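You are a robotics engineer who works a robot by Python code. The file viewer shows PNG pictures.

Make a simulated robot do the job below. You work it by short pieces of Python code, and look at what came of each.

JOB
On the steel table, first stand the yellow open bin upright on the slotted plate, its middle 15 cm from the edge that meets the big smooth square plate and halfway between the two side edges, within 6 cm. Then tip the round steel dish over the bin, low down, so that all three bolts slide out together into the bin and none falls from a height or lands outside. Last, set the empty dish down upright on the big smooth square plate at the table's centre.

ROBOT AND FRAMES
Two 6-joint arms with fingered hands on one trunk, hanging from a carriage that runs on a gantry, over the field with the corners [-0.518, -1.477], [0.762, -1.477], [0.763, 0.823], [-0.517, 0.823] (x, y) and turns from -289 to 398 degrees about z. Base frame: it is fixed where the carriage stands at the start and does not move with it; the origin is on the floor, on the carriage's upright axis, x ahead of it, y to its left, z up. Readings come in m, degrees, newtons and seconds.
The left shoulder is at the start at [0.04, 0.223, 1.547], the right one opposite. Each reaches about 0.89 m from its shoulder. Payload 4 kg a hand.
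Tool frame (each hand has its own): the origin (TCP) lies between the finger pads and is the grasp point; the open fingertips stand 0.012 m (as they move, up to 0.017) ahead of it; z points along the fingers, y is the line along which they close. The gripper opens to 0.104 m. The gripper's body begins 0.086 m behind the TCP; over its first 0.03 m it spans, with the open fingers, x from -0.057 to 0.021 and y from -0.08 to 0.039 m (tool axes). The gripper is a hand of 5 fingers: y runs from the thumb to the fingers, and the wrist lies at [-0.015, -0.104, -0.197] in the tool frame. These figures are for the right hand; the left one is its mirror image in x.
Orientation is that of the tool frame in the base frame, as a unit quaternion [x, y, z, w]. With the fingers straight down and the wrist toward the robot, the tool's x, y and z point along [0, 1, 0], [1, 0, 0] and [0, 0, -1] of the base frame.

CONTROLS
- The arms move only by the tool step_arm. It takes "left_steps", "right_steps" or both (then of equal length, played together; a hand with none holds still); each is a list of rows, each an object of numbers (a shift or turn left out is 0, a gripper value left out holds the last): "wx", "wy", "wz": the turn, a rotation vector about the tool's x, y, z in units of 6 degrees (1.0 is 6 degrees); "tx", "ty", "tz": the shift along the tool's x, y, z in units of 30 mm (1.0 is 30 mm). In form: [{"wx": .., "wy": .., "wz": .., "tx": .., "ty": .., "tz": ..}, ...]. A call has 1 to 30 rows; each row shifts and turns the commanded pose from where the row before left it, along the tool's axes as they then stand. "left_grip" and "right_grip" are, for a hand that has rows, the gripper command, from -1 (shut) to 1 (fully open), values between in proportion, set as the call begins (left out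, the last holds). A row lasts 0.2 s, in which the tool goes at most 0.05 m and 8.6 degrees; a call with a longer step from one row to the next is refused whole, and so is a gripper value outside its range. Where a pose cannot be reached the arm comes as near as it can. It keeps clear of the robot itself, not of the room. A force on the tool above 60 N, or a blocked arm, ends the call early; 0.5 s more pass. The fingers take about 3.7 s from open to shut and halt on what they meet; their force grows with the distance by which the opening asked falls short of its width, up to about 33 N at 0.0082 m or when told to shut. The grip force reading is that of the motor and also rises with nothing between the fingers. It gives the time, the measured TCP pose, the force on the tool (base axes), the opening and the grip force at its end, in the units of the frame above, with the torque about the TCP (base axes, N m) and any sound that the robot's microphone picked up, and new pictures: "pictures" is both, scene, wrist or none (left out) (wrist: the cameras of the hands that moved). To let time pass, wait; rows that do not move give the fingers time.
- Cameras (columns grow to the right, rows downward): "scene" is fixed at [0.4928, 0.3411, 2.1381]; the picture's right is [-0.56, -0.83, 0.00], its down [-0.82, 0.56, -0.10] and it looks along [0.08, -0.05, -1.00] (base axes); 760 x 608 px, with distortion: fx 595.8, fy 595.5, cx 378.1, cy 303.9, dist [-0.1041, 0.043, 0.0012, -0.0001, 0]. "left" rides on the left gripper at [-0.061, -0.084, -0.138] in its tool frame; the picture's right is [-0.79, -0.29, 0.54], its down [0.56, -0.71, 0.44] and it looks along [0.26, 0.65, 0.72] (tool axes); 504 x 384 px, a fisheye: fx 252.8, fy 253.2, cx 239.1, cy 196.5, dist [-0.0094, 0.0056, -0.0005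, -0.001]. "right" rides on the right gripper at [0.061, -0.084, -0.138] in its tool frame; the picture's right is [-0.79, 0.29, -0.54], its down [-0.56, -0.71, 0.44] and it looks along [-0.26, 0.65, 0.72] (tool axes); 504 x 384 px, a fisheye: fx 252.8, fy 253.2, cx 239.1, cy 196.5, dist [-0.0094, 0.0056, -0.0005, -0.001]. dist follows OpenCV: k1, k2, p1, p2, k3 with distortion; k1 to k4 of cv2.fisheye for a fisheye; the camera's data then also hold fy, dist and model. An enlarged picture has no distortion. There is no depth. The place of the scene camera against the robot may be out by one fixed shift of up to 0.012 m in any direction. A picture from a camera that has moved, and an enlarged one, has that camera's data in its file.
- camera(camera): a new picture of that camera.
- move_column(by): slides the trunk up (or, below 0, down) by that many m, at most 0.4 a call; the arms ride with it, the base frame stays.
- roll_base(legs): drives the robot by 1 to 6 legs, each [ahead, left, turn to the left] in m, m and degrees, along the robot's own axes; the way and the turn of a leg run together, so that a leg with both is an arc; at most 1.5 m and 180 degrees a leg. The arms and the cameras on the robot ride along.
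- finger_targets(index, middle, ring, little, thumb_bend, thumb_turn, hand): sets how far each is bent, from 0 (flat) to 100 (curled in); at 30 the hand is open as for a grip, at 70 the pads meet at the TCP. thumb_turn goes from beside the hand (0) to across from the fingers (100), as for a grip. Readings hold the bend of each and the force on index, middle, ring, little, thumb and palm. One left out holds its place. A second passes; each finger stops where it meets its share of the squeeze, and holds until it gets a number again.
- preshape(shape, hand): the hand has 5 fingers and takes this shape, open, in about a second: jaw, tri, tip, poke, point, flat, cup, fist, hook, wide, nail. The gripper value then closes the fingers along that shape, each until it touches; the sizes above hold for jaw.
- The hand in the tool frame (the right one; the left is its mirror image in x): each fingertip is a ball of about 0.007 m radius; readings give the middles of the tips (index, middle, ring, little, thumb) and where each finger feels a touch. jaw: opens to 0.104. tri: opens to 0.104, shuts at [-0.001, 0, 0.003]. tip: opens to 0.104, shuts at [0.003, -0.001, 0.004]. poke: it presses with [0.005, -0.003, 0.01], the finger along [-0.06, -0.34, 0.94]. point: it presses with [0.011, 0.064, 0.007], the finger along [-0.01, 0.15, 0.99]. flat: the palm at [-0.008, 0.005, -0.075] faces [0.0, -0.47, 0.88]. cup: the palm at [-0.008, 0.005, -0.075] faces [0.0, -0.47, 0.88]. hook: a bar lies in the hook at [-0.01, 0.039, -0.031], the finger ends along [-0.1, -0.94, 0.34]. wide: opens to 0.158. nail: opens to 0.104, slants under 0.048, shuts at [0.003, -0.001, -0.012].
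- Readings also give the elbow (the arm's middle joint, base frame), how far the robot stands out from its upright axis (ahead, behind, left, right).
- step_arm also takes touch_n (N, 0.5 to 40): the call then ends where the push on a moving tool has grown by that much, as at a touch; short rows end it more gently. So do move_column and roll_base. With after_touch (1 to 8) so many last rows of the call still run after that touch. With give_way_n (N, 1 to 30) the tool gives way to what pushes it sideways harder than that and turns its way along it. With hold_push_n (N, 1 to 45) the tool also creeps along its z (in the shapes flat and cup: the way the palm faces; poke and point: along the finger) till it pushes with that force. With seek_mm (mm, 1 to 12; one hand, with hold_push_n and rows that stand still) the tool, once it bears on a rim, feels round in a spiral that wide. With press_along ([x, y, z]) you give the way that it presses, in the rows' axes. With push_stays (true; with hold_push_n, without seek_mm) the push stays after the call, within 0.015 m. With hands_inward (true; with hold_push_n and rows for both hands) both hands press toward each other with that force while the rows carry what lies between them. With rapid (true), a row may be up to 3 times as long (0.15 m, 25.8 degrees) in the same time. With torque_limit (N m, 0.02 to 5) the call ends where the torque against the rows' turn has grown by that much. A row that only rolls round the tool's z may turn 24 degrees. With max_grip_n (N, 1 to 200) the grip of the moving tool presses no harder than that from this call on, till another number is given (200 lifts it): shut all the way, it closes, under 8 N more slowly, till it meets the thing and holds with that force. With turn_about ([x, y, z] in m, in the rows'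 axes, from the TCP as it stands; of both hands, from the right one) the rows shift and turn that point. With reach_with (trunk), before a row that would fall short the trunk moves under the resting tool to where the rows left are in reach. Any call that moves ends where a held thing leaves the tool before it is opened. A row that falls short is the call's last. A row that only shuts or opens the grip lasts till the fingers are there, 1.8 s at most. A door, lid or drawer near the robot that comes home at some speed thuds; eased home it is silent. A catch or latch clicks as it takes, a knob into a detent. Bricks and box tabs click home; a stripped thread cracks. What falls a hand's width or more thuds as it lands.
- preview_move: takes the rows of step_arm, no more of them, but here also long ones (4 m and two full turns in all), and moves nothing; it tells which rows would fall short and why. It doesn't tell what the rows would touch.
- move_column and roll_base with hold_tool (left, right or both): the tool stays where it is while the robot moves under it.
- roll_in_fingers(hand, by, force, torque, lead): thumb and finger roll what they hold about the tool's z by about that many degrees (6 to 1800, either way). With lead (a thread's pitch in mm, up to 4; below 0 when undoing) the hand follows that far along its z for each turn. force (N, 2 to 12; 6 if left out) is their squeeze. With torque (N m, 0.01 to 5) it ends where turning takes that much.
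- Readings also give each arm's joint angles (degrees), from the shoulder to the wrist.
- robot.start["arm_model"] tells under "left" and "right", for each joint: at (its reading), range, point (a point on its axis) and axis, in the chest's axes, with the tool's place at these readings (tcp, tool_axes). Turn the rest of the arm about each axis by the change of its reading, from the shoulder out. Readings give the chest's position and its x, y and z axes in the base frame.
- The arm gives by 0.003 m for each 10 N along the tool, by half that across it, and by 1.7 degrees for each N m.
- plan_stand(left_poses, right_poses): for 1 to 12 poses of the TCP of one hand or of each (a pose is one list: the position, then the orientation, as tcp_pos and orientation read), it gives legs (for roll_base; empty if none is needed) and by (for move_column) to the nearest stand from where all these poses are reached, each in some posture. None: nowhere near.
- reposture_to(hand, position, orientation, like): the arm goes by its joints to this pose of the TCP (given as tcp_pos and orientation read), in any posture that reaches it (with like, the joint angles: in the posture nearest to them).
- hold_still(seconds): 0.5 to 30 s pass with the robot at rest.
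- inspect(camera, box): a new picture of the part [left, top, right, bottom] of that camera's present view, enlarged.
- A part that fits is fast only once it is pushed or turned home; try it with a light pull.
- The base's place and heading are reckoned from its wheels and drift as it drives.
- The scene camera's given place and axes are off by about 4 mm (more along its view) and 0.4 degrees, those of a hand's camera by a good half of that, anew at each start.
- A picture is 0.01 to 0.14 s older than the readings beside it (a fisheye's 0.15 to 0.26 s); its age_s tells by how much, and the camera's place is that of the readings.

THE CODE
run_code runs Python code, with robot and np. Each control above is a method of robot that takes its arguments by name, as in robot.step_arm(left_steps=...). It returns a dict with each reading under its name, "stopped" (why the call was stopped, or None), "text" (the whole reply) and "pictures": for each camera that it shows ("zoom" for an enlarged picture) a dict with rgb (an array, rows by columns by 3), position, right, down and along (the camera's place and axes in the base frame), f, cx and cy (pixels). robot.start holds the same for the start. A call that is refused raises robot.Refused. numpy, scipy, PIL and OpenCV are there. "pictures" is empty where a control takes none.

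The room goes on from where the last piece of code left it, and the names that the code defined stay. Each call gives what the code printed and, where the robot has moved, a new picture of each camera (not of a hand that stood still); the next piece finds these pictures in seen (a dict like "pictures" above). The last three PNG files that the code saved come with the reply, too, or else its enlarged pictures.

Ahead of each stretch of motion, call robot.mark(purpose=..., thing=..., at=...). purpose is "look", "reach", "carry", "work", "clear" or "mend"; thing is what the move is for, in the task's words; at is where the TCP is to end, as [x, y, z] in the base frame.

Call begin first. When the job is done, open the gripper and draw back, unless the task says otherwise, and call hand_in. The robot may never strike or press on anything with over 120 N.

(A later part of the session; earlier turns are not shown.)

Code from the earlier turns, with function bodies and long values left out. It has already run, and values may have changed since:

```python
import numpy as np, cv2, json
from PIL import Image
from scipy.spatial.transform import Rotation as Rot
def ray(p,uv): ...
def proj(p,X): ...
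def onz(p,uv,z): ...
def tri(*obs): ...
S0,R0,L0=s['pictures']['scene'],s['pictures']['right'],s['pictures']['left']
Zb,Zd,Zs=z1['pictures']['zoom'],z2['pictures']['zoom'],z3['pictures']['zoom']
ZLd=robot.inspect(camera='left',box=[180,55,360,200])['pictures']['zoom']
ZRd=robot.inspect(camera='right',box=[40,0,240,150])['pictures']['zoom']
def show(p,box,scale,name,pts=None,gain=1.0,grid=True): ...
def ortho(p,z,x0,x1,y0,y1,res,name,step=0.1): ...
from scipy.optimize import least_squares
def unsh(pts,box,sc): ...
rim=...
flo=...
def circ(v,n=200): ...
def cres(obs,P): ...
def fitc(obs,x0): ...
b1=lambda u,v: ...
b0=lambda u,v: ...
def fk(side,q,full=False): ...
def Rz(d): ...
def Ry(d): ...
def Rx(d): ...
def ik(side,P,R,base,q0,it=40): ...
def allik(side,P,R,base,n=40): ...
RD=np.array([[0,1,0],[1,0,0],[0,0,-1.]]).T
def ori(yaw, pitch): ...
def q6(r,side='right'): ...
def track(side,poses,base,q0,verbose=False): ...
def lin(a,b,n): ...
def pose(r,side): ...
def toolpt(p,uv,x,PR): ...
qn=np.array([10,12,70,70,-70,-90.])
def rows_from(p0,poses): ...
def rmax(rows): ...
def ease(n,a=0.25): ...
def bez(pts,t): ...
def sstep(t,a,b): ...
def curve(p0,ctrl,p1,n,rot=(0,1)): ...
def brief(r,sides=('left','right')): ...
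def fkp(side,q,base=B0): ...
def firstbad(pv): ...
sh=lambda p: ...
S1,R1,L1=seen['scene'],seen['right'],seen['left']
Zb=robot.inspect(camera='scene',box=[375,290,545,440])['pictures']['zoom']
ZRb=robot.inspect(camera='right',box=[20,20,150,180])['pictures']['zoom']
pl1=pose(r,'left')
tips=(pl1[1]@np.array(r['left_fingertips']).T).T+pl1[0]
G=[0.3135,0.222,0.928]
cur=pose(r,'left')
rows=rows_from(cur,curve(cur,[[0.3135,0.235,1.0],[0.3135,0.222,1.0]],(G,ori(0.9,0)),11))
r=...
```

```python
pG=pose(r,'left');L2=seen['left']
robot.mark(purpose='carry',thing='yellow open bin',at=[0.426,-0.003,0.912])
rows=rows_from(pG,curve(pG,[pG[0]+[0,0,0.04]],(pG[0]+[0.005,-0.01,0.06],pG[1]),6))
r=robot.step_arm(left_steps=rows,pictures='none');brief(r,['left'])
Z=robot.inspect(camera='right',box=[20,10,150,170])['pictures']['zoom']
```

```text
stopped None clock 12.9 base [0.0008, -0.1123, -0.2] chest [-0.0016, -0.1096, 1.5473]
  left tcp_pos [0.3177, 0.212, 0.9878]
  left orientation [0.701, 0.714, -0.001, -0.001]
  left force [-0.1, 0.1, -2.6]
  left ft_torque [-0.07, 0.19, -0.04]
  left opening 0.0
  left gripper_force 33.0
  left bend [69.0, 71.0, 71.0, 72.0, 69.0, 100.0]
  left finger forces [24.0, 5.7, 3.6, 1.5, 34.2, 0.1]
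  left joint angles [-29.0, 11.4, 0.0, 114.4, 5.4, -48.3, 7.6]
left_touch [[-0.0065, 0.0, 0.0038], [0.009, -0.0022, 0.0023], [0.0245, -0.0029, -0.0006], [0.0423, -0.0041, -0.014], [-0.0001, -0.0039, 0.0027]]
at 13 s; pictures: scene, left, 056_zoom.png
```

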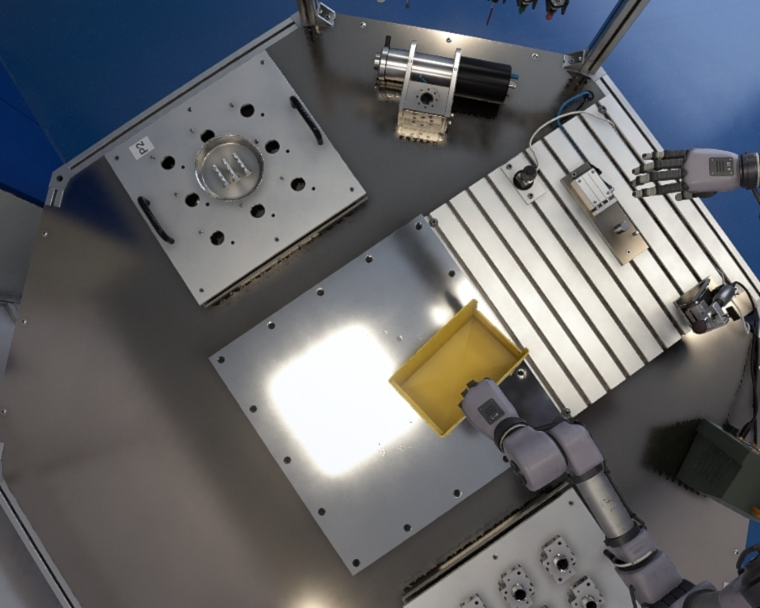

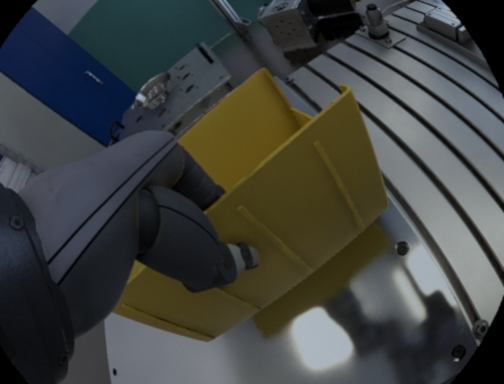

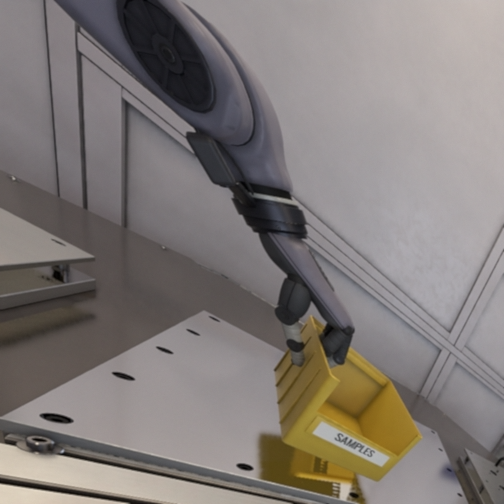

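```python
ZR2=Z;L3=seen['left'];S3=seen['scene']
hw,hl,H=0.0735,0.115,0.127
BM=dict(fr=[hw,-hl,H],nr=[-hw,-hl,H],fl=[hw,hl,H],nl=[-hw,hl,H])
def fitbin(obs,x0):
    def res(v):
        R=Rot.from_euler('ZYX',v[3:],degrees=True).as_matrix();o=[]
        for p,k,uv in obs:
            X=v[:3]+R@np.array(BM[k]);oo,d=ray(p,uv);o+=list(np.cross(d,X-oo))
        return np.array(o)
    o=least_squares(res,x0,x_scale=[.01]*3+[3]*3);return o.x,np.sqrt(np.mean(o.fun**2)*3).round(4)
vb0,e=fitbin([(Zb,'fr',(478,70)),(L1,'fr',(387,62)),(ZRb,'fr',(441,388)),(Zb,'nr',(651,311)),(L1,'nr',(500,149)),(ZRb,'nr',(253,308)),(Zb,'fl',(98,335)),(ZRb,'fl',(420,305)),(L1,'nl',(245,320)),(ZRb,'nl',(279,230))],[.39,.22,.84,0,0,0]);print(vb0.round(4),e)
vb,e=fitbin([(S3,'fr',(474,300)),(S3,'nr',(528,352)),(S3,'fl',(389,380)),(S3,'nl',(443,436)),(L3,'fr',(265,68)),(L3,'nr',(351,87)),(L3,'nl',(113,311)),(ZR2,'fr',(421,437)),(ZR2,'nr',(331,372)),(ZR2,'fl',(388,379)),(ZR2,'nl',(310,315))],[.39,.22,.86,0,15,0]);print(vb.round(4),e)
Rb=Rot.from_euler('ZYX',vb[3:],degrees=True).as_matrix()
print([(vb[:3]+Rb@np.array([a,b,0])).round(3) for a in(-hw,hw) for b in(-hl,hl)])
cur=pose(r,'left');Tb=(Rb.T@(cur[0]-vb[:3]),Rb.T@cur[1]);print('tcp in bin',Tb[0].round(4));print(r['left_fingertips'])
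```

```text
[ 0.3855  0.2235  0.8439  0.4758 -0.2825  0.9961] 0.0029
[ 0.3696  0.2184  0.8888  9.578  12.247   0.6218] 0.0047
[array([0.318, 0.093, 0.903]), array([0.28 , 0.32 , 0.906]), array([0.459, 0.117, 0.872]), array([0.422, 0.344, 0.874])]
tcp in bin [-0.0721  0.0032  0.0857]
[[-0.0062, 0.0039, 0.0053], [0.0097, 0.0036, 0.0028], [0.0254, 0.0017, -0.0001], [0.0436, 0.0008, -0.0131], [0.0002, -0.0076, 0.0016]]
at 13 s; pictures: none, as the robot has not moved
```

```python
goal=np.array([0.426,-0.075,0.826])
def hand_from_bin(P,R): return P+R@Tb[0],R@Tb[1]
bp=curve((vb[:3],Rb),[[0.39,0.12,0.905],[0.426,-0.075,0.91]],(goal+[0,0,0.016],Rz(-90)@Ry(-1.5)),20)
path=[hand_from_bin(*p) for p in bp]
for P,R in bp[::2]+bp[-1:]:
    C=np.array([P+R@np.array([a,b,0]) for a in(-hw,hw) for b in(-hl,hl)]);print(C[:,2].min().round(3),C[:,1].max().round(3),C[:,1].min().round(3))
B1=(-0.0015,-0.1096,0,1.5473)
print(track('left',path,B1,q6(r,'left'))[3][[0,5,10,15,19]].round(0))
rows=rows_from(cur,path);print(rmax(rows));pv=robot.preview_move(left_steps=rows);print(pv['text'])
if 'every row is in reach' in pv:
    r=robot.step_arm(left_steps=rows,pictures='none');brief(r,['left'])
    Zb3=robot.inspect(camera='scene',box=[490,190,660,340])['pictures']['zoom']
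```

```text
0.873 0.34 0.091
0.877 0.31 0.076
0.881 0.278 0.026
0.884 0.239 -0.029
0.885 0.194 -0.079
0.883 0.145 -0.12
0.878 0.097 -0.148
0.869 0.052 -0.162
0.854 0.017 -0.16
0.842 0.0 -0.15
0.84 -0.002 -0.148
[[ -29.   12.  114.    6.  -48.    7.]
 [ -25.   11.  116.   27.  -54.  -24.]
 [ -12.    5.  107.   43.  -71.  -57.]
 [   7.   -1.   81.   49.  -85.  -88.]
 [  18.   -1.   61.   49.  -88. -104.]]
(np.float64(0.019), np.float64(6.12))
every row is in reach
left fingertips at the last pose, as now bent (base frame): [[0.422, -0.005, 0.923], [0.438, -0.006, 0.926], [0.454, -0.006, 0.928], [0.471, -0.005, 0.942], [0.43, 0.006, 0.924]]
stopped None clock 17.4 base [0.0007, -0.1123, -0.2] chest [-0.0017, -0.1096, 1.5473]
  left tcp_pos [0.4292, -0.0014, 0.9283]
  left orientation [0.99, -0.078, 0.006, 0.115]
  left force [0.8, -0.7, -3.1]
  left ft_torque [0.25, 0.04, -0.02]
  left opening 0.0
  left gripper_force 33.1
  left bend [69.0, 71.0, 71.0, 72.0, 69.0, 100.0]
  left finger forces [24.0, 4.6, 4.7, 0.7, 34.2, 0.0]
  left joint angles [17.2, -1.4, 0.0, 62.8, 48.4, -88.6, -104.2]
left_touch [[-0.0065, 0.0004, 0.0041], [0.0088, -0.0021, 0.0021], [0.025, -0.0022, -0.0002], [0.0433, -0.0038, -0.0142], [0.0005, -0.0038, 0.0029]]
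at 17 s; pictures: scene, left, 060_zoom.png
```

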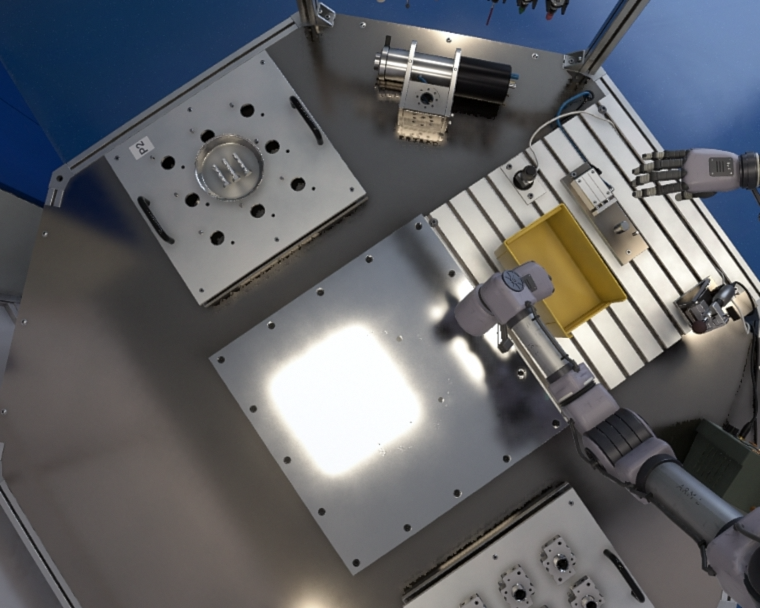

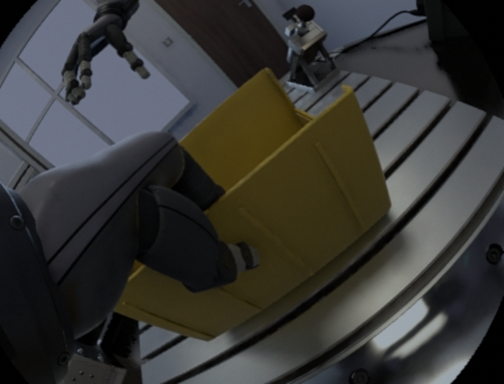

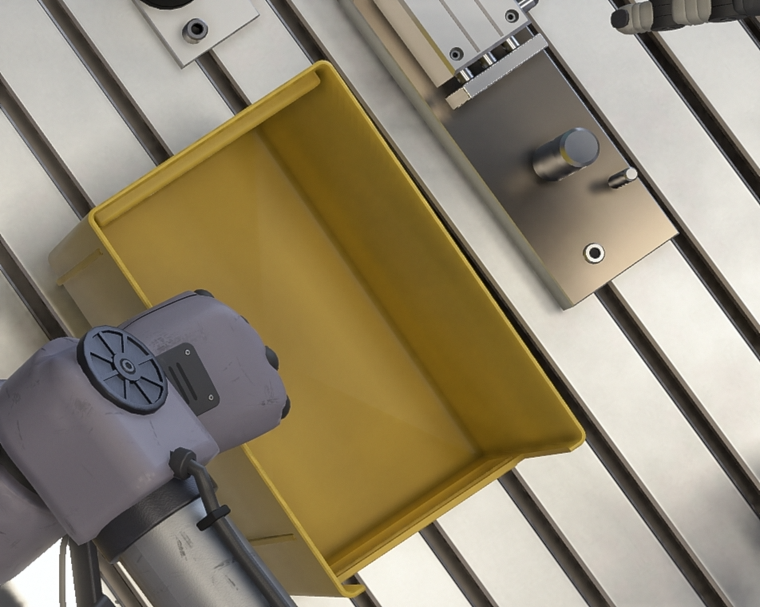

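```python
C=np.array([onz(Zb3,uv,0.969) for uv in [(324,61),(584,440),(346,597),(89,215)]]);print(C.round(4),C.mean(0))
cur=pose(r,'left')
tgt=(cur[0]+[0,0,-0.019],Rx(1.2)@cur[1])
r=robot.step_arm(left_steps=rows_from(cur,lin(cur,tgt,5)),touch_n=3,pictures='none');brief(r,['left'])
```

```text
[[ 0.5456 -0.1463  0.969 ]
 [ 0.3154 -0.1407  0.969 ]
 [ 0.3185  0.004   0.969 ]
 [ 0.5477 -0.0014  0.969 ]] [ 0.43178053 -0.07111689  0.969     ]
stopped stopped in row 5 (left hand): the force on the tool changed by as much as was asked; the commanded pose now lies on the row's line, as far along as the tool got clock 19.0 base [0.0008, -0.1123, -0.2] chest [-0.0016, -0.1096, 1.5472]
  left tcp_pos [0.4292, -0.0015, 0.9129]
  left orientation [0.991, -0.078, 0.004, 0.113]
  left force [0.6, 0.5, -2.9]
  left ft_torque [0.18, 0.09, -0.02]
  left opening 0.0
  left gripper_force 33.3
  left bend [69.0, 71.0, 71.0, 72.0, 69.0, 100.0]
  left finger forces [24.1, 3.9, 4.9, 0.2, 33.3, 0.0]
  left joint angles [18.6, -1.5, 0.0, 57.8, 48.2, -86.3, -106.6]
left_touch [[-0.0059, 0.0001, 0.0042], [0.0087, -0.002, 0.0021], [0.025, -0.0032, 0.0004], None, [-0.0005, -0.0042, 0.003]]
at 19 s; pictures: scene, left
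```

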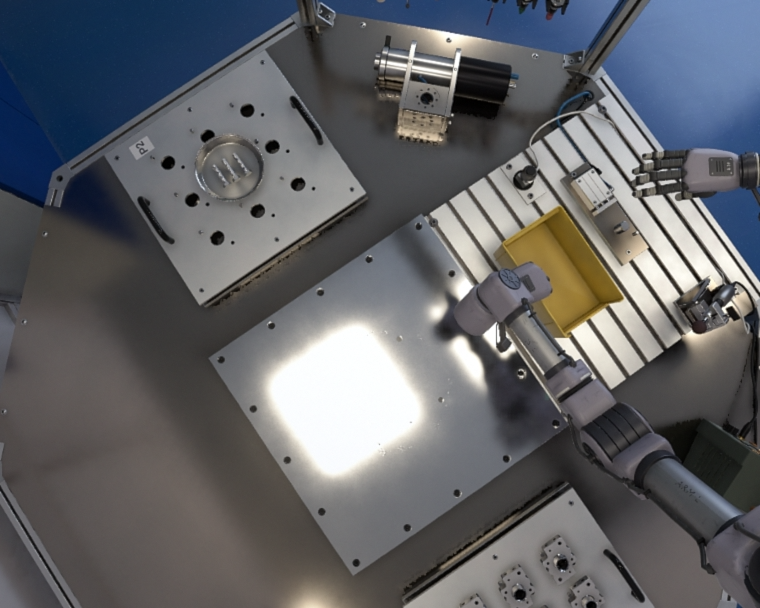

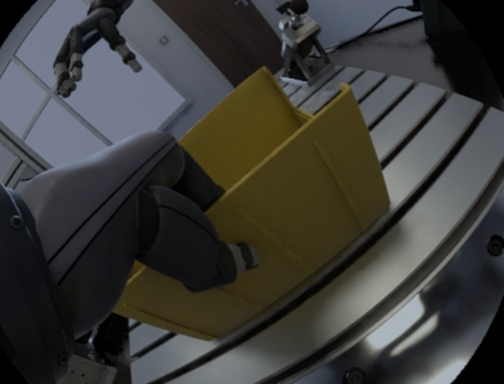

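```python
restL=([0.38,0.14,1.13],ori(-60,0))
robot.mark(purpose='clear',thing='yellow open bin',at=restL[0])
cur=pose(r,'left');t1=(cur[0]+[0,0,-0.001],cur[1])
r=robot.step_arm(left_steps=rows_from(cur,[t1]*6),left_grip=-0.15,pictures='none');brief(r,['left'])
cur=pose(r,'left')
path=curve(cur,[cur[0]+[0,0,0.13],cur[0]+[0,0.02,0.19]],restL,15,rot=(0.2,1))
rows=rows_from(cur,path);print(rmax(rows));pv=robot.preview_move(left_steps=rows);print(pv['text'].split('\n')[0])
if r['left_opening']>0.022 and max(r['left_finger forces'])<0.6 and 'every row is in reach' in pv:
    r=robot.step_arm(left_steps=rows,pictures='none');brief(r,['left'])
    Zb4=robot.inspect(camera='scene',box=[490,190,660,340])['pictures']['zoom']
    Zd2=robot.inspect(camera='scene',box=[170,110,290,220])['pictures']['zoom']
    ZRd2=robot.inspect(camera='right',box=[200,120,270,190])['pictures']['zoom']
```

```text
stopped None clock 20.7 base [0.0008, -0.1123, -0.2] chest [-0.0015, -0.1096, 1.5473]
  left tcp_pos [0.4288, -0.0007, 0.9102]
  left orientation [0.991, -0.077, 0.005, 0.113]
  left force [-0.5, 0.2, -0.7]
  left ft_torque [0.0, -0.02, -0.01]
  left opening 0.043
  left gripper_force 0.0
  left bend [53.0, 53.0, 54.0, 54.0, 57.0, 100.0]
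  left finger forces [0.0, 0.1, 0.0, 0.0, 0.0, 0.0]
  left joint angles [18.8, -1.5, 0.0, 57.2, 48.2, -86.0, -106.9]
(np.float64(0.0259), np.float64(6.22))
every row is in reach
stopped None clock 24.2 base [0.0008, -0.1123, -0.2] chest [-0.0015, -0.1097, 1.5473]
  left tcp_pos [0.3801, 0.138, 1.1328]
  left orientation [0.966, 0.258, -0.002, -0.002]
  left force [0.6, -0.5, 0.3]
  left ft_torque [0.01, 0.04, 0.0]
  left opening 0.0443
  left gripper_force 0.0
  left bend [53.0, 53.0, 53.0, 53.0, 54.0, 100.0]
  left finger forces [0.1, 0.1, 0.1, 0.0, 0.1, 0.1]
  left joint angles [-5.9, 22.8, 0.0, 127.8, 50.9, -90.7, -37.7]
at 24 s; pictures: scene, left, 067_zoom.png, 068_zoom.png, 069_zoom.png
```

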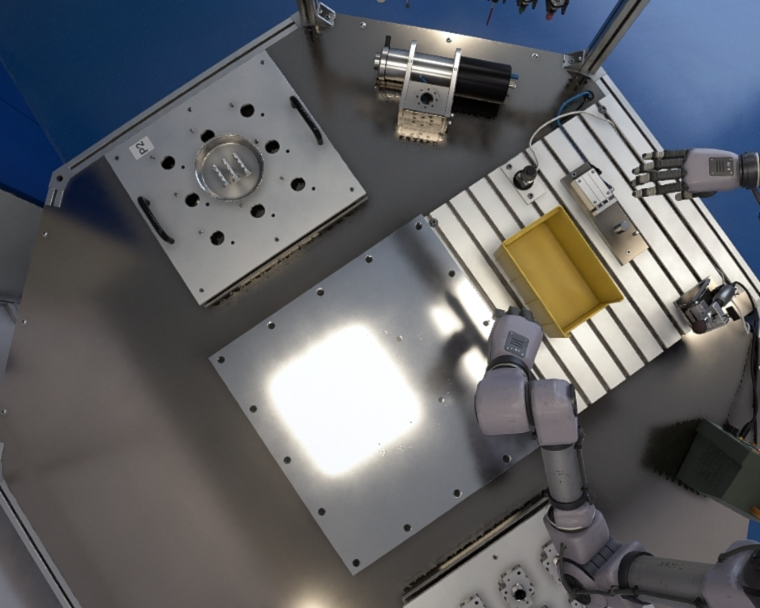

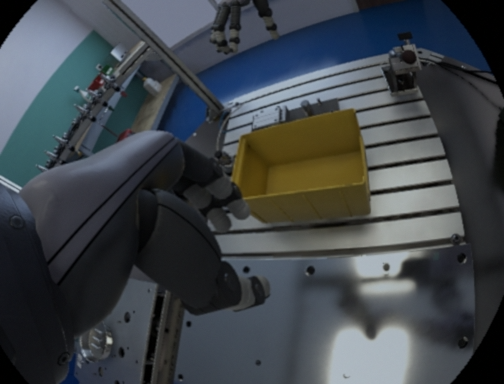

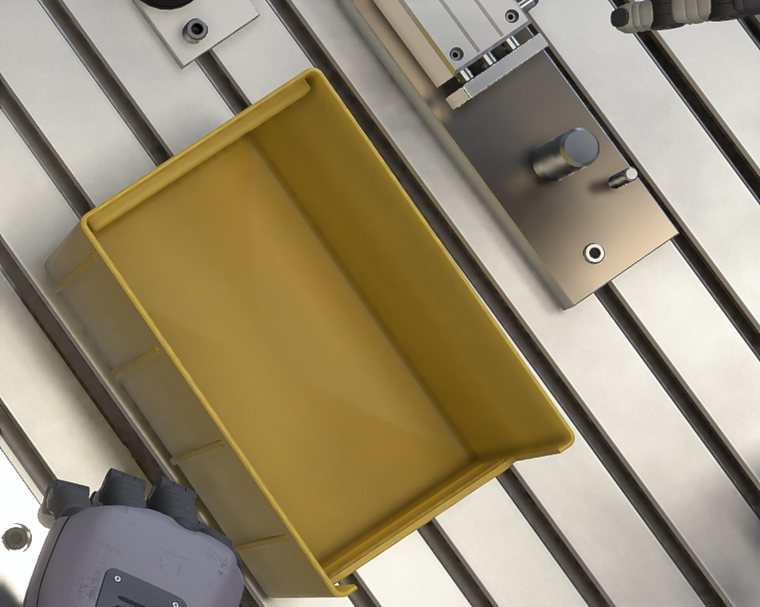

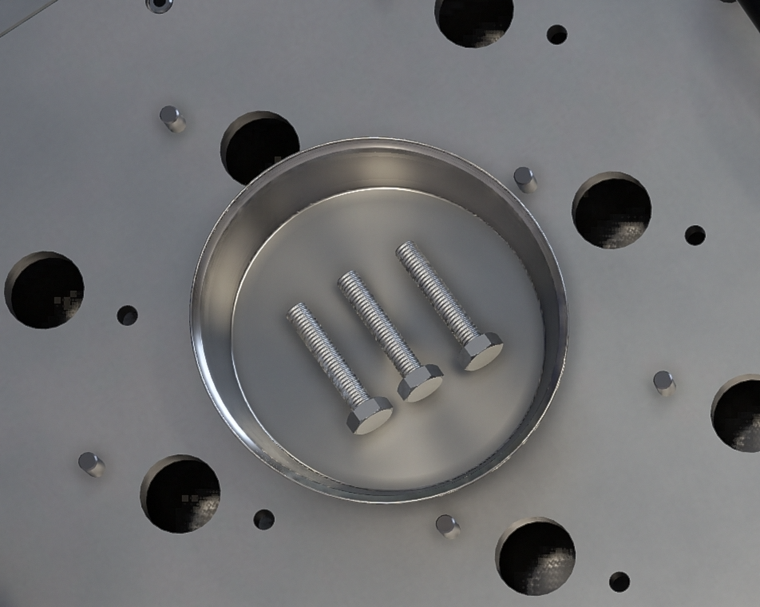

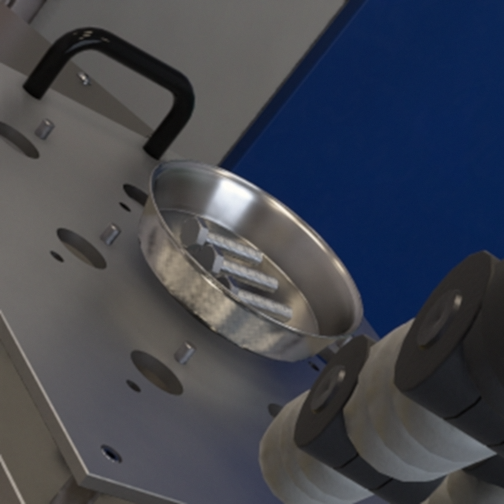

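```python
L4=seen['left'];S4=seen['scene']
C=np.array([onz(Zb4,uv,0.953) for uv in [(315,69),(574,439),(342,597),(81,219)]]);print(C.round(4),C.mean(0))
vb4,e=fitbin([(Zb4,'fl',(315,69)),(Zb4,'fr',(574,439)),(Zb4,'nr',(342,597)),(Zb4,'nl',(81,219)),(L4,'fl',(242,135)),(L4,'fr',(353,110)),(L4,'nr',(366,181))],[.43,-.07,.826,-90,0,0]);print(vb4.round(4),e)
rim2=rim+[(ZRd2,[(180,160),(150,178),(155,212),(185,257),(230,300),(285,328),(335,337),(361,318),(350,272),(310,225),(260,187),(220,167)])]
flo2=flo+[(ZRd2,[(170,209),(200,216),(250,243),(295,285),(318,325)])]
print(fitc(rim2,[1.02,.375,.9,.075,0,0]),fitc(flo2,[1.02,.375,.87,.06,0,0]))
print(fitc(rim2[1:],[1.02,.375,.9,.075,0,0]),fitc(flo2[1:],[1.02,.375,.87,.06,0,0]))
print('pin',tri((Zd,(446,523)),(ZRd2,(116,227))),tri((Zd,(664,381)),(ZRd2,(189,345))))
print('hole',tri((Zd,(535,556)),(ZRd2,(82,248))),tri((S0,(297,184)),(ZRd2,(157,372))))
print('handle top',tri((S0,(155,221)),(ZRd2,(137,55))))
for uv in[(525,176),(170,116),(89,462)]: print(onz(Zd,uv,0.868).round(4))
show(ZRd2,[120,140,380,380],3.8,'a.png',gain=1.3)
ZLh=robot.inspect(camera='left',box=[195,0,295,70])['pictures']['zoom'];show(ZLh,[0,0,504,504],1.8,'b.png',gain=1.6)
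ZLd2=robot.inspect(camera='left',box=[65,310,130,375])['pictures']['zoom'];show(ZLd2,[0,0,504,504],1.8,'c.png',gain=1.6)
```

```text
[[ 0.5455 -0.1467  0.953 ]
 [ 0.3162 -0.1434  0.953 ]
 [ 0.3172  0.0011  0.953 ]
 [ 0.549  -0.0015  0.953 ]] [ 0.4319871  -0.07264065  0.953     ]
[ 4.32000e-01 -7.14000e-02  8.25700e-01 -9.04954e+01  1.42360e+00
  1.04410e+00] 0.0034
(array([ 1.017 ,  0.3738,  0.9039,  0.0741, -0.1453, -0.0934]), np.float64(0.0016)) (array([ 1.0202,  0.3765,  0.8749,  0.0623, -0.1563, -0.0859]), np.float64(0.0018))
(array([ 1.0199,  0.375 ,  0.9029,  0.0744, -0.1456, -0.0954]), np.float64(0.0016)) (array([ 1.0266,  0.3785,  0.8784,  0.0605, -0.0576, -0.053 ]), np.float64(0.0018))
pin (array([0.9434, 0.3991, 0.8701]), [0.0005, 0.0005]) (array([0.9434, 0.2925, 0.8691]), [0.0001, 0.0001])
hole (array([0.9148, 0.3767, 0.8595]), [0.0004, 0.0004]) (array([0.9167, 0.2712, 0.8579]), [0.0003, 0.0003])
handle top (array([1.0061, 0.5662, 0.9162]), [0.0045, 0.0045])
[1.049  0.2925 0.868 ]
[1.1533 0.4008 0.868 ]
[1.0476 0.5072 0.868 ]
at 24 s; pictures: a.png, b.png, c.png
```

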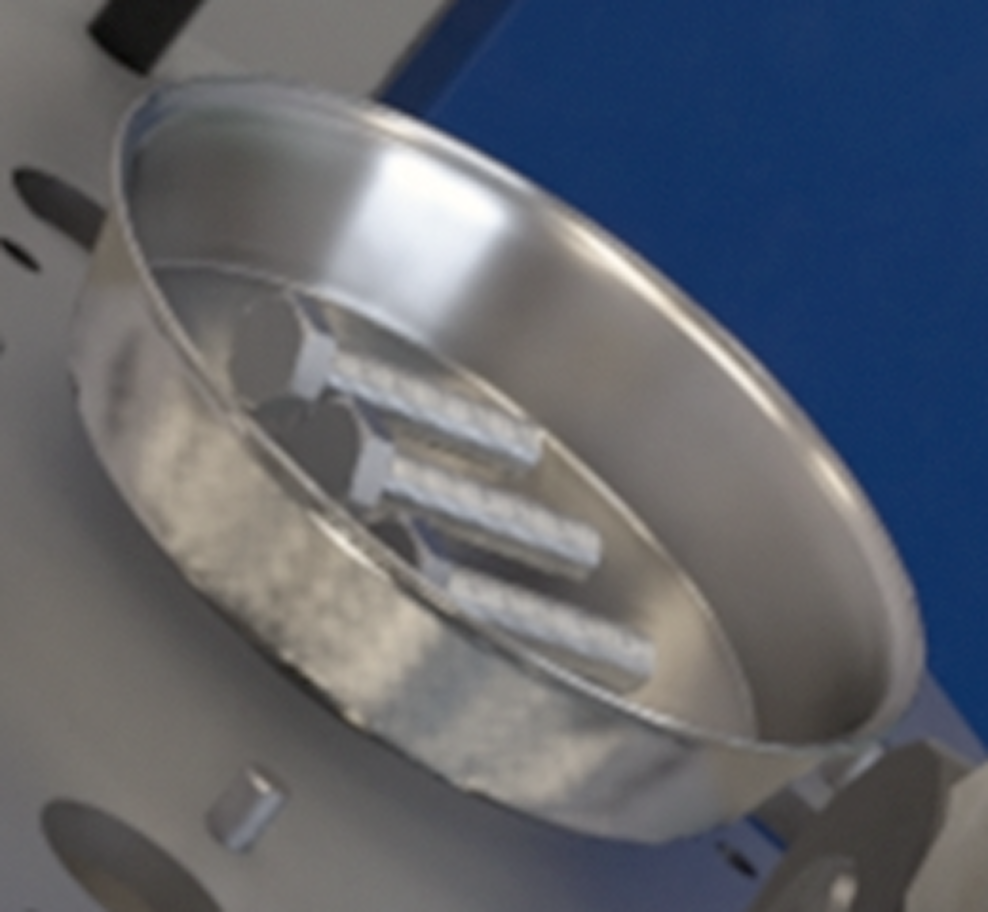

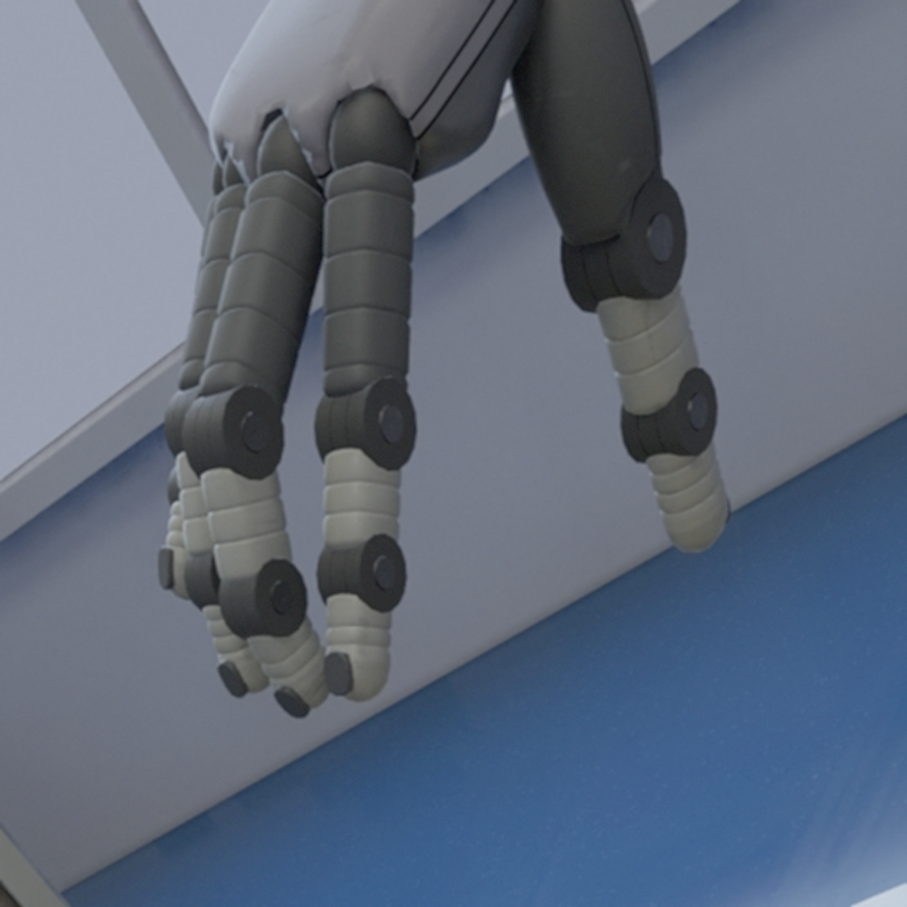

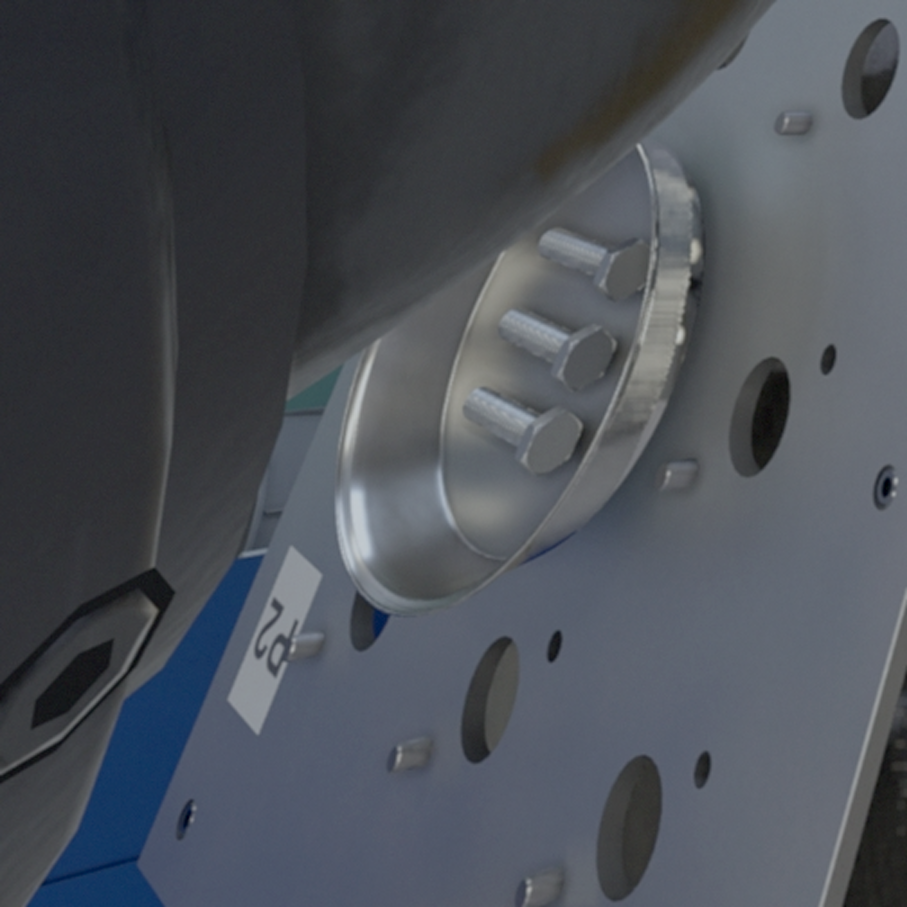

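```python
binC=np.array([0.432,-0.072,0.826])
def dishframe(v,yaw):
    n=np.array([v[4],v[5],1.]);n/=np.linalg.norm(n)
    u=np.array([np.cos(np.radians(yaw)),np.sin(np.radians(yaw)),0]);u=u-n*(u@n);u/=np.linalg.norm(u)
    return np.array(v[:3]),np.stack([u,np.cross(n,u),n],1)
vd=np.array([1.0185,0.3745,0.903,0.0742,-0.1453,-0.0934])
D=dishframe(vd,80)
def grasp(D,lean=24,rr=0.0675,nn=-0.016): return D[0]+D[1]@np.array([-rr,0,nn]),D[1]@Ry(-lean)@RD
Gd=grasp(D);print(Gd)
for base in [(x,y,0,1.547) for x in(0.61,0.64,0.67) for y in(0.42,0.46,0.5)]:
    q,e,sv=ik('right',Gd[0],Gd[1],base,qn);pts=fk('right',q,True)[2]+[base[0],base[1],base[3]];print(base,q.round(0),round(e,4),round(sv,3),pts[2].round(2),pts[4].round(2))
print('cam',Gd[0]+Gd[1]@[0.061,-0.084,-0.138],'flange',Gd[0]+Gd[1]@[-0.015,-0.075,-0.155])
print('right handle',tri((S0,(304,118)),(ZLd,(308,147))),tri((S0,(321,142)),(ZLd,(330,185)),(ZRd,(428,340))))
print(tri((S0,(168,241)),(ZRd2,(33,91))),tri((S0,(143,201)),(ZRd2,(152,152))))
o,d=ray(ZRd2,(137,50));print(o+d*(0.578-o[1])/d[1])
```

```text
(array([1.01011445, 0.30977257, 0.87949911]), array([[-0.97697597,  0.08625834,  0.19513445],
       [ 0.17226722,  0.85851675,  0.48298343],
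       [-0.12586485,  0.50547848, -0.85360972]]))
(0.61, 0.42, 0, 1.547) [  11.    6.   52.   80.  -73. -120.] 0.0001 0.058 [0.74 0.16 1.22] [0.98 0.12 1.  ]
(0.61, 0.46, 0, 1.547) [  13.   10.   48.   84.  -75. -123.] 0.0 0.05 [0.75 0.18 1.22] [0.98 0.12 1.  ]
(0.61, 0.5, 0, 1.547) [  16.   14.   41.   87.  -78. -127.] 0.0 0.037 [0.77 0.2  1.23] [0.98 0.12 1.  ]
(0.64, 0.42, 0, 1.547) [   4.    6.   61.   80.  -73. -118.] 0.0 0.072 [0.74 0.16 1.21] [0.98 0.12 1.  ]
(0.64, 0.46, 0, 1.547) [   6.   11.   58.   84.  -75. -120.] 0.0001 0.066 [0.74 0.17 1.21] [0.98 0.12 1.  ]
(0.64, 0.5, 0, 1.547) [   8.   15.   52.   88.  -77. -123.] 0.0 0.057 [0.76 0.19 1.22] [0.98 0.12 1.  ]
(0.67, 0.42, 0, 1.547) [  -1.    7.   67.   80.  -72. -117.] 0.0 0.082 [0.73 0.16 1.2 ] [0.98 0.12 1.  ]
(0.67, 0.46, 0, 1.547) [  -0.   11.   64.   85.  -74. -119.] 0.0 0.077 [0.74 0.17 1.21] [0.98 0.12 1.  ]
(0.67, 0.5, 0, 1.547) [   2.   15.   60.   89.  -76. -122.] 0.0001 0.07 [0.75 0.19 1.22] [0.98 0.12 1.  ]
cam [0.91634466 0.18151375 0.9471593 ] flange [0.98805388 0.16793737 0.9757857 ]
right handle (array([1.0259, 0.1729, 0.8818]), [0.0048, 0.0048]) (array([0.9702, 0.174 , 0.8553]), [0.0014, 0.0024, 0.0019])
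(array([0.9709, 0.5781, 0.8595]), [0.0006, 0.0006]) (array([1.0799, 0.5782, 0.8595]), [0.0008, 0.0008])
[1.01809724 0.578      0.91618013]
at 24 s; pictures: none, as the robot has not moved
```

```python
robot.mark(purpose='reach',thing='round steel dish',at=Gd[0].round(4).tolist())
r=robot.roll_base(legs=[[0.64,0.57,0]]);brief(r)
if r['stopped'] is None:
    r=robot.preshape(shape='tri',hand='right');print(r['right_fingertips'],r['right_bend'],r['right_opening'])
```

```text
stopped None clock 28.7 base [0.6367, 0.449, -0.3] chest [0.6378, 0.4503, 1.5476]
  left tcp_pos [1.0207, 0.6949, 1.1331]
  left orientation [0.967, 0.255, -0.003, -0.003]
  left force [-0.6, 0.1, -0.2]
  left ft_torque [0.02, -0.04, -0.04]
  left opening 0.0443
  left gripper_force 0.0
  left bend [53.0, 53.0, 53.0, 53.0, 54.0, 100.0]
  left finger forces [0.0, 0.0, 0.1, 0.0, 0.1, 0.0]
  left joint angles [-6.0, 23.1, 0.0, 127.8, 51.0, -90.6, -37.7]
  right tcp_pos [1.0879, 0.2871, 1.079]
  right orientation [0.297, 0.93, 0.208, 0.069]
  right force [0.3, -0.3, 0.3]
  right ft_torque [0.03, -0.01, 0.03]
  right opening 0.1038
  right gripper_force 0.0
  right bend [30.0, 30.0, 30.0, 30.0, 30.0, 98.0]
  right finger forces [0.1, 0.0, 0.1, 0.0, 0.0, 0.1]
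  right joint angles [-5.5, 11.5, 0.0, 110.8, 60.9, -64.8, -55.9]
[[0.0106, 0.0578, 0.0025], [-0.0104, 0.0594, 0.0031], [-0.0267, -0.0072, -0.0516], [-0.0422, -0.0096, -0.0564], [0.0006, -0.0585, 0.0024]] [30.0, 30.0, 92.0, 92.0, 30.0, 98.0] 0.1039
at 30 s; pictures: scene, right, left
```

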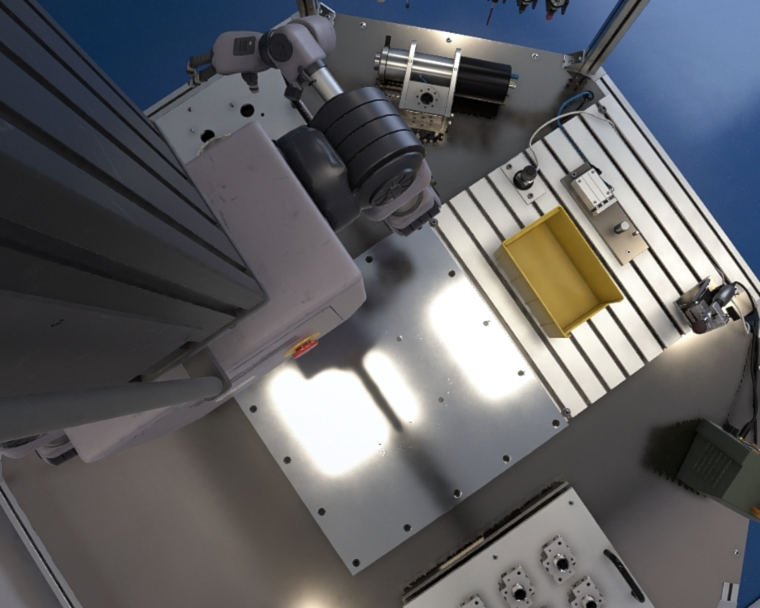

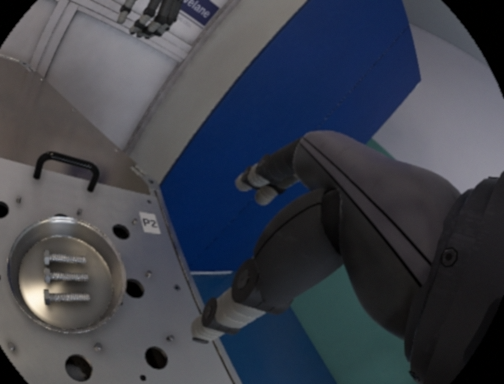

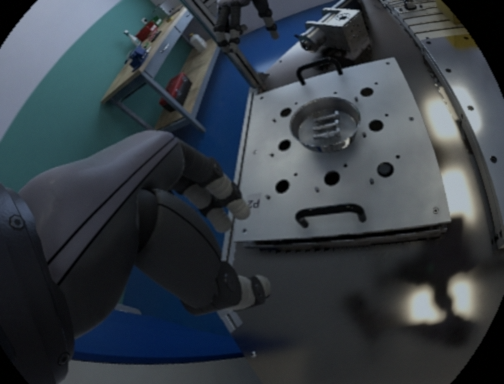

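```python
R5,L5,S5=seen['right'],seen['left'],seen['scene']
ZL5=robot.inspect(camera='left',box=[270,75,395,190])['pictures']['zoom']
vfl=np.array([1.0228,0.3772,0.8745,0.0623,-0.1453,-0.0934])
show(R5,[0,190,200,384],5,'a.png',pts=np.vstack([proj(R5,circ(vd,40)),proj(R5,circ(vfl,40))]),gain=1.3)
show(ZL5,[0,0,504,504],2,'b.png',pts=np.vstack([proj(ZL5,circ(vd,40)),proj(ZL5,circ(vfl,40))]),gain=1.1)
ZLh=robot.inspect(camera='left',box=[195,0,295,70])['pictures']['zoom'];show(ZLh,[0,0,504,504],1.5,'c.png',gain=1.6)
```

```text
at 30 s; pictures: a.png, b.png, c.png
```

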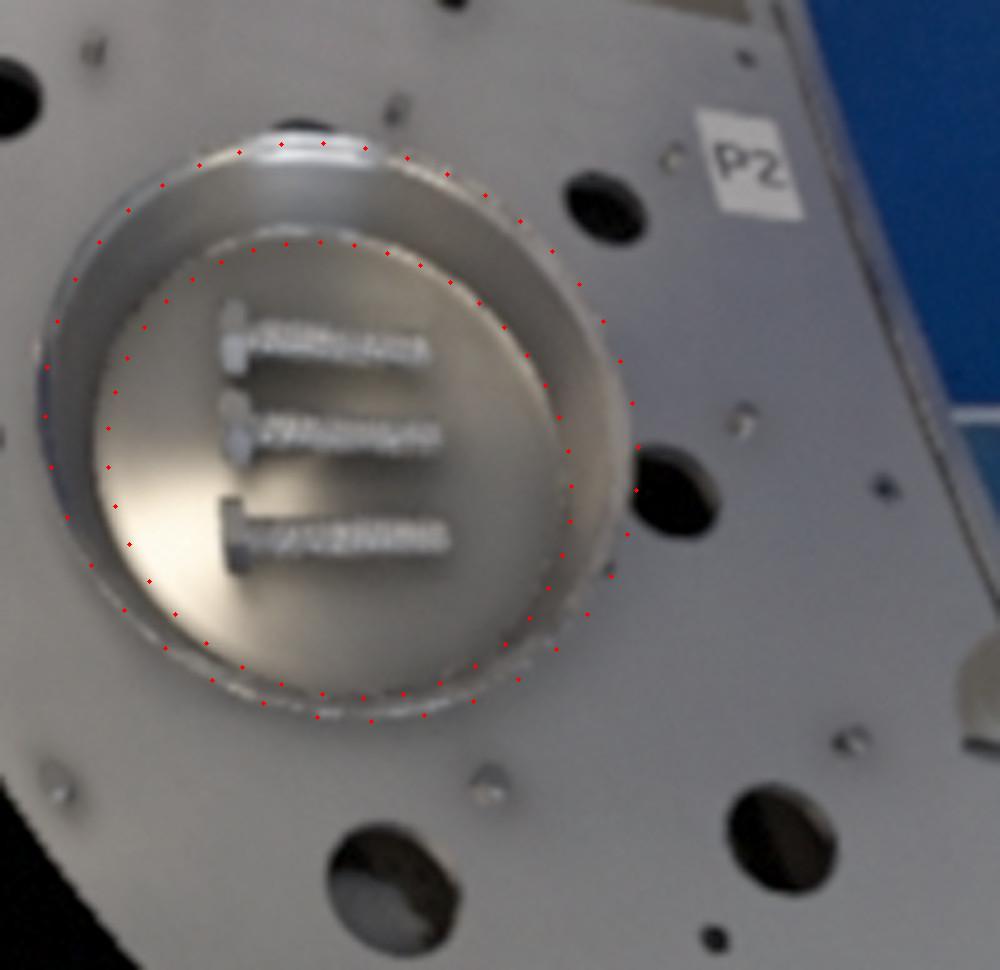

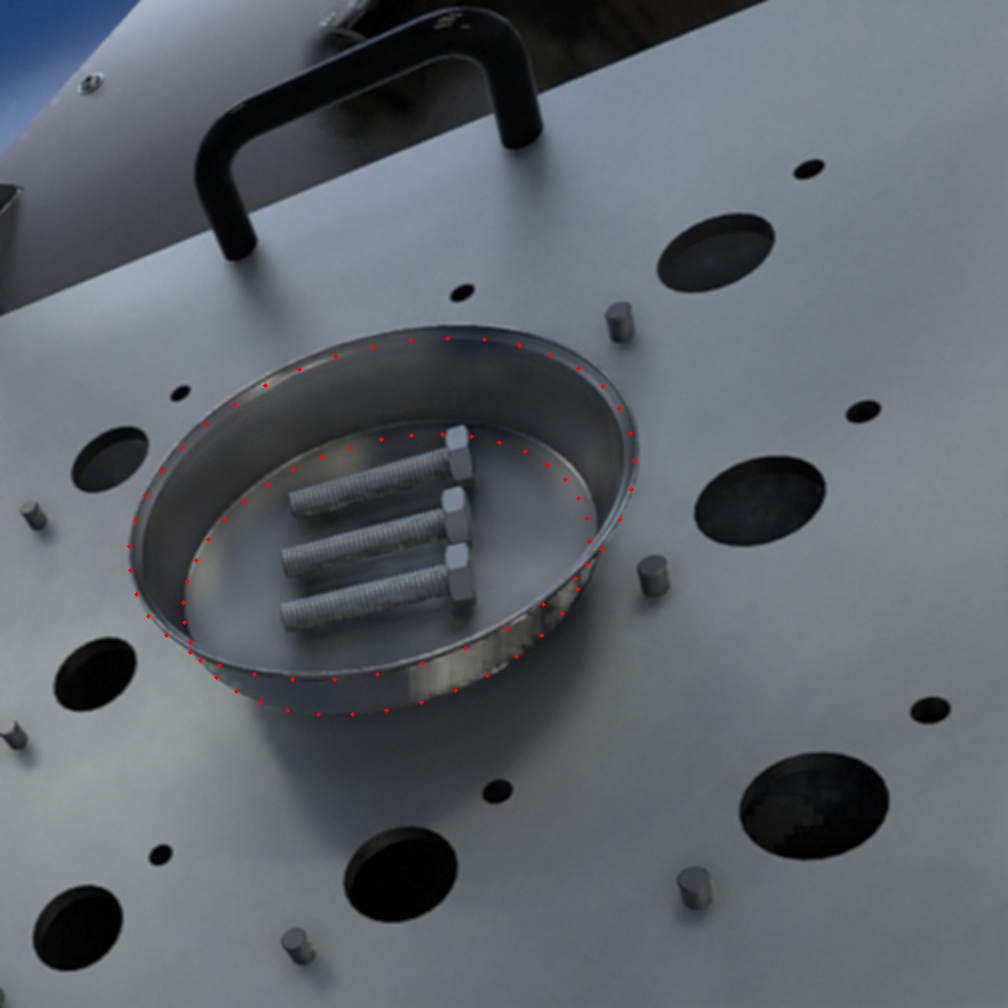

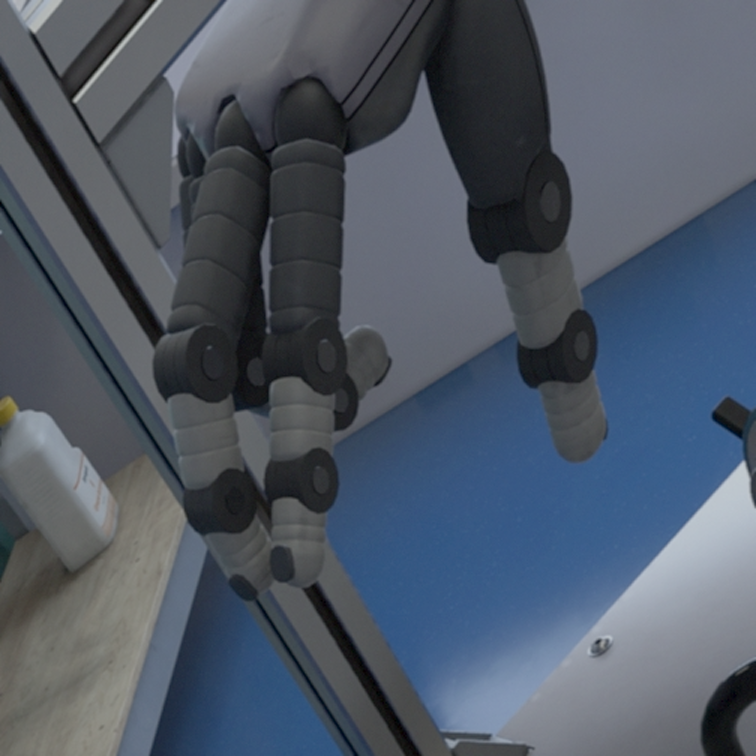

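```python
rim5=[(R5,unsh([(310,130),(200,155),(110,218),(50,310),(37,420),(70,535),(150,640),(250,700),(360,717),(470,700),(570,625),(622,530),(630,420),(595,305),(520,215),(420,152)],[0,190],5)),
      (ZL5,unsh([(460,323),(350,340),(240,388),(165,455),(131,545),(160,625),(240,668),(340,675),(450,650),(550,597),(620,520),(637,450),(605,375),(540,335)],[0,0],2))]
flo5=[(R5,unsh([(300,229),(200,252),(125,330),(96,440),(120,550),(200,650),(550,570),(560,450),(520,335),(420,255)],[0,190],5)),
      (ZL5,unsh([(430,420),(340,440),(260,482),(200,550),(186,600),(520,435),(575,473),(597,520)],[0,0],2))]
v5=fitc(rim5,vd);f5=fitc(flo5,vfl);print(v5,f5)
a5=lambda u,v:(R5,unsh([(u,v)],[0,190],5)[0]);b5=lambda u,v:(ZL5,unsh([(u,v)],[0,0],2)[0])
print('holes',tri(a5(782,839),b5(110,459)),tri(a5(714,939),b5(180,393)),tri(a5(605,208),b5(78,927)),'pin',tri(a5(62,792),b5(619,307)))
print('bolt right head',tri(a5(234,535),b5(459,457)),'tip',tri(a5(447,538),b5(292,505)))
cur=pose(r,'right')
print('ring pip',toolpt(ZLh,(255/1.5,370/1.5),-0.018,cur),'ring dip',toolpt(ZLh,(342/1.5,402/1.5),-0.019,cur),'ring tip',toolpt(ZLh,(366/1.5,348/1.5),-0.0267,cur))
D=dishframe(v5[0],80);Gd=grasp(D);print(Gd, 'floor depth',D[1].T@(f5[0][:3]-D[0]))
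```

```text
(array([ 1.0168,  0.3745,  0.9063,  0.0745, -0.1411, -0.0779]), np.float64(0.0006)) (array([ 1.0195,  0.3761,  0.8795,  0.0623, -0.1544, -0.1282]), np.float64(0.0007))
holes (array([1.1261, 0.271 , 0.8601]), [0.0012, 0.0012]) (array([1.0974, 0.2483, 0.8604]), [0.0014, 0.0014]) (array([1.1261, 0.4856, 0.86  ]), [0.0008, 0.0008]) pin (array([0.9454, 0.2908, 0.8688]), [0.0003, 0.0003])
bolt right head (array([0.9929, 0.3489, 0.8829]), [0.0009, 0.0009]) tip (array([1.0461, 0.35  , 0.8853]), [0.0004, 0.0004])
ring pip [-0.018   0.0415 -0.0379] ring dip [-0.019   0.014  -0.0248] ring tip [-0.0267 -0.0037 -0.0341]
(array([1.00819297, 0.30944296, 0.88381112]), array([[-0.97715124,  0.08999343,  0.19255293],
       [ 0.17229813,  0.86585525,  0.4696893 ],
       [-0.12445402,  0.49213399, -0.86157723]])) floor depth [-0.00065257  0.00097274 -0.02695771]
at 30 s; pictures: none, as the robot has not moved
```

```python
vd=v5[0].copy();vd[5]=-0.085
D=dishframe(vd,80);Gd=grasp(D,26.5,0.0675,-0.0155)
robot.mark(purpose='reach',thing='round steel dish',at=Gd[0].round(4).tolist())
zt=Gd[1][:,2];preD=(Gd[0]-0.04*zt,Gd[1])
rows=rows_from(cur,curve(cur,[Gd[0]-0.1*zt],preD,14,rot=(0,1)));print(rmax(rows))
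pv=robot.preview_move(right_steps=rows+rows_from(preD,[Gd]));print(pv['text'])
if 'every row is in reach' in pv:
    r=robot.step_arm(right_steps=rows,right_grip=-0.6,pictures='none');brief(r,['right']);print(r['right_fingertips'])
    def tipsW(r,sd='right'):
        p=pose(r,sd);return (p[1]@np.array(r[sd+'_fingertips']).T).T+p[0]
    ZL6=robot.inspect(camera='left',box=[265,35,385,160])['pictures']['zoom']
    ZR6=robot.inspect(camera='right',box=[90,120,300,330])['pictures']['zoom']
    show(ZL6,[0,0,504,504],1.8,'a.png',pts=np.vstack([proj(ZL6,circ(vd,40)),proj(ZL6,tipsW(r))]),gain=1.3)
    show(ZR6,[0,0,504,504],1.8,'b.png',pts=np.vstack([proj(ZR6,circ(vd,40)),proj(ZR6,tipsW(r))]),gain=1.3)
```

```text
(np.float64(0.0222), np.float64(2.42))
every row is in reach
right fingertips at the last pose, as now bent (base frame): [[1.002, 0.362, 0.911], [1.023, 0.36, 0.914], [1.023, 0.273, 0.926], [1.037, 0.265, 0.931], [1.004, 0.261, 0.851]]
stopped None clock 32.8 base [0.6369, 0.4493, -0.3] chest [0.6381, 0.4507, 1.5476]
  right tcp_pos [1.0003, 0.2892, 0.9193]
  right orientation [0.066, 0.956, 0.273, 0.085]
  right force [-0.5, -0.5, 0.0]
  right ft_torque [0.0, -0.03, 0.02]
  right opening 0.0202
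  right gripper_force 0.1
  right bend [62.0, 62.0, 95.0, 96.0, 62.0, 100.0]
  right finger forces [0.0, 0.1, 0.0, 0.0, 0.0, 0.1]
  right joint angles [-0.4, 13.7, 0.0, 71.3, 87.3, -76.6, -113.0]
[[0.0074, 0.0163, 0.0043], [-0.0099, 0.0174, 0.0041], [-0.0262, -0.0071, -0.0552], [-0.0421, -0.0096, -0.0621], [-0.001, -0.0192, 0.0027]]
at 33 s; pictures: scene, right, a.png, b.png
```

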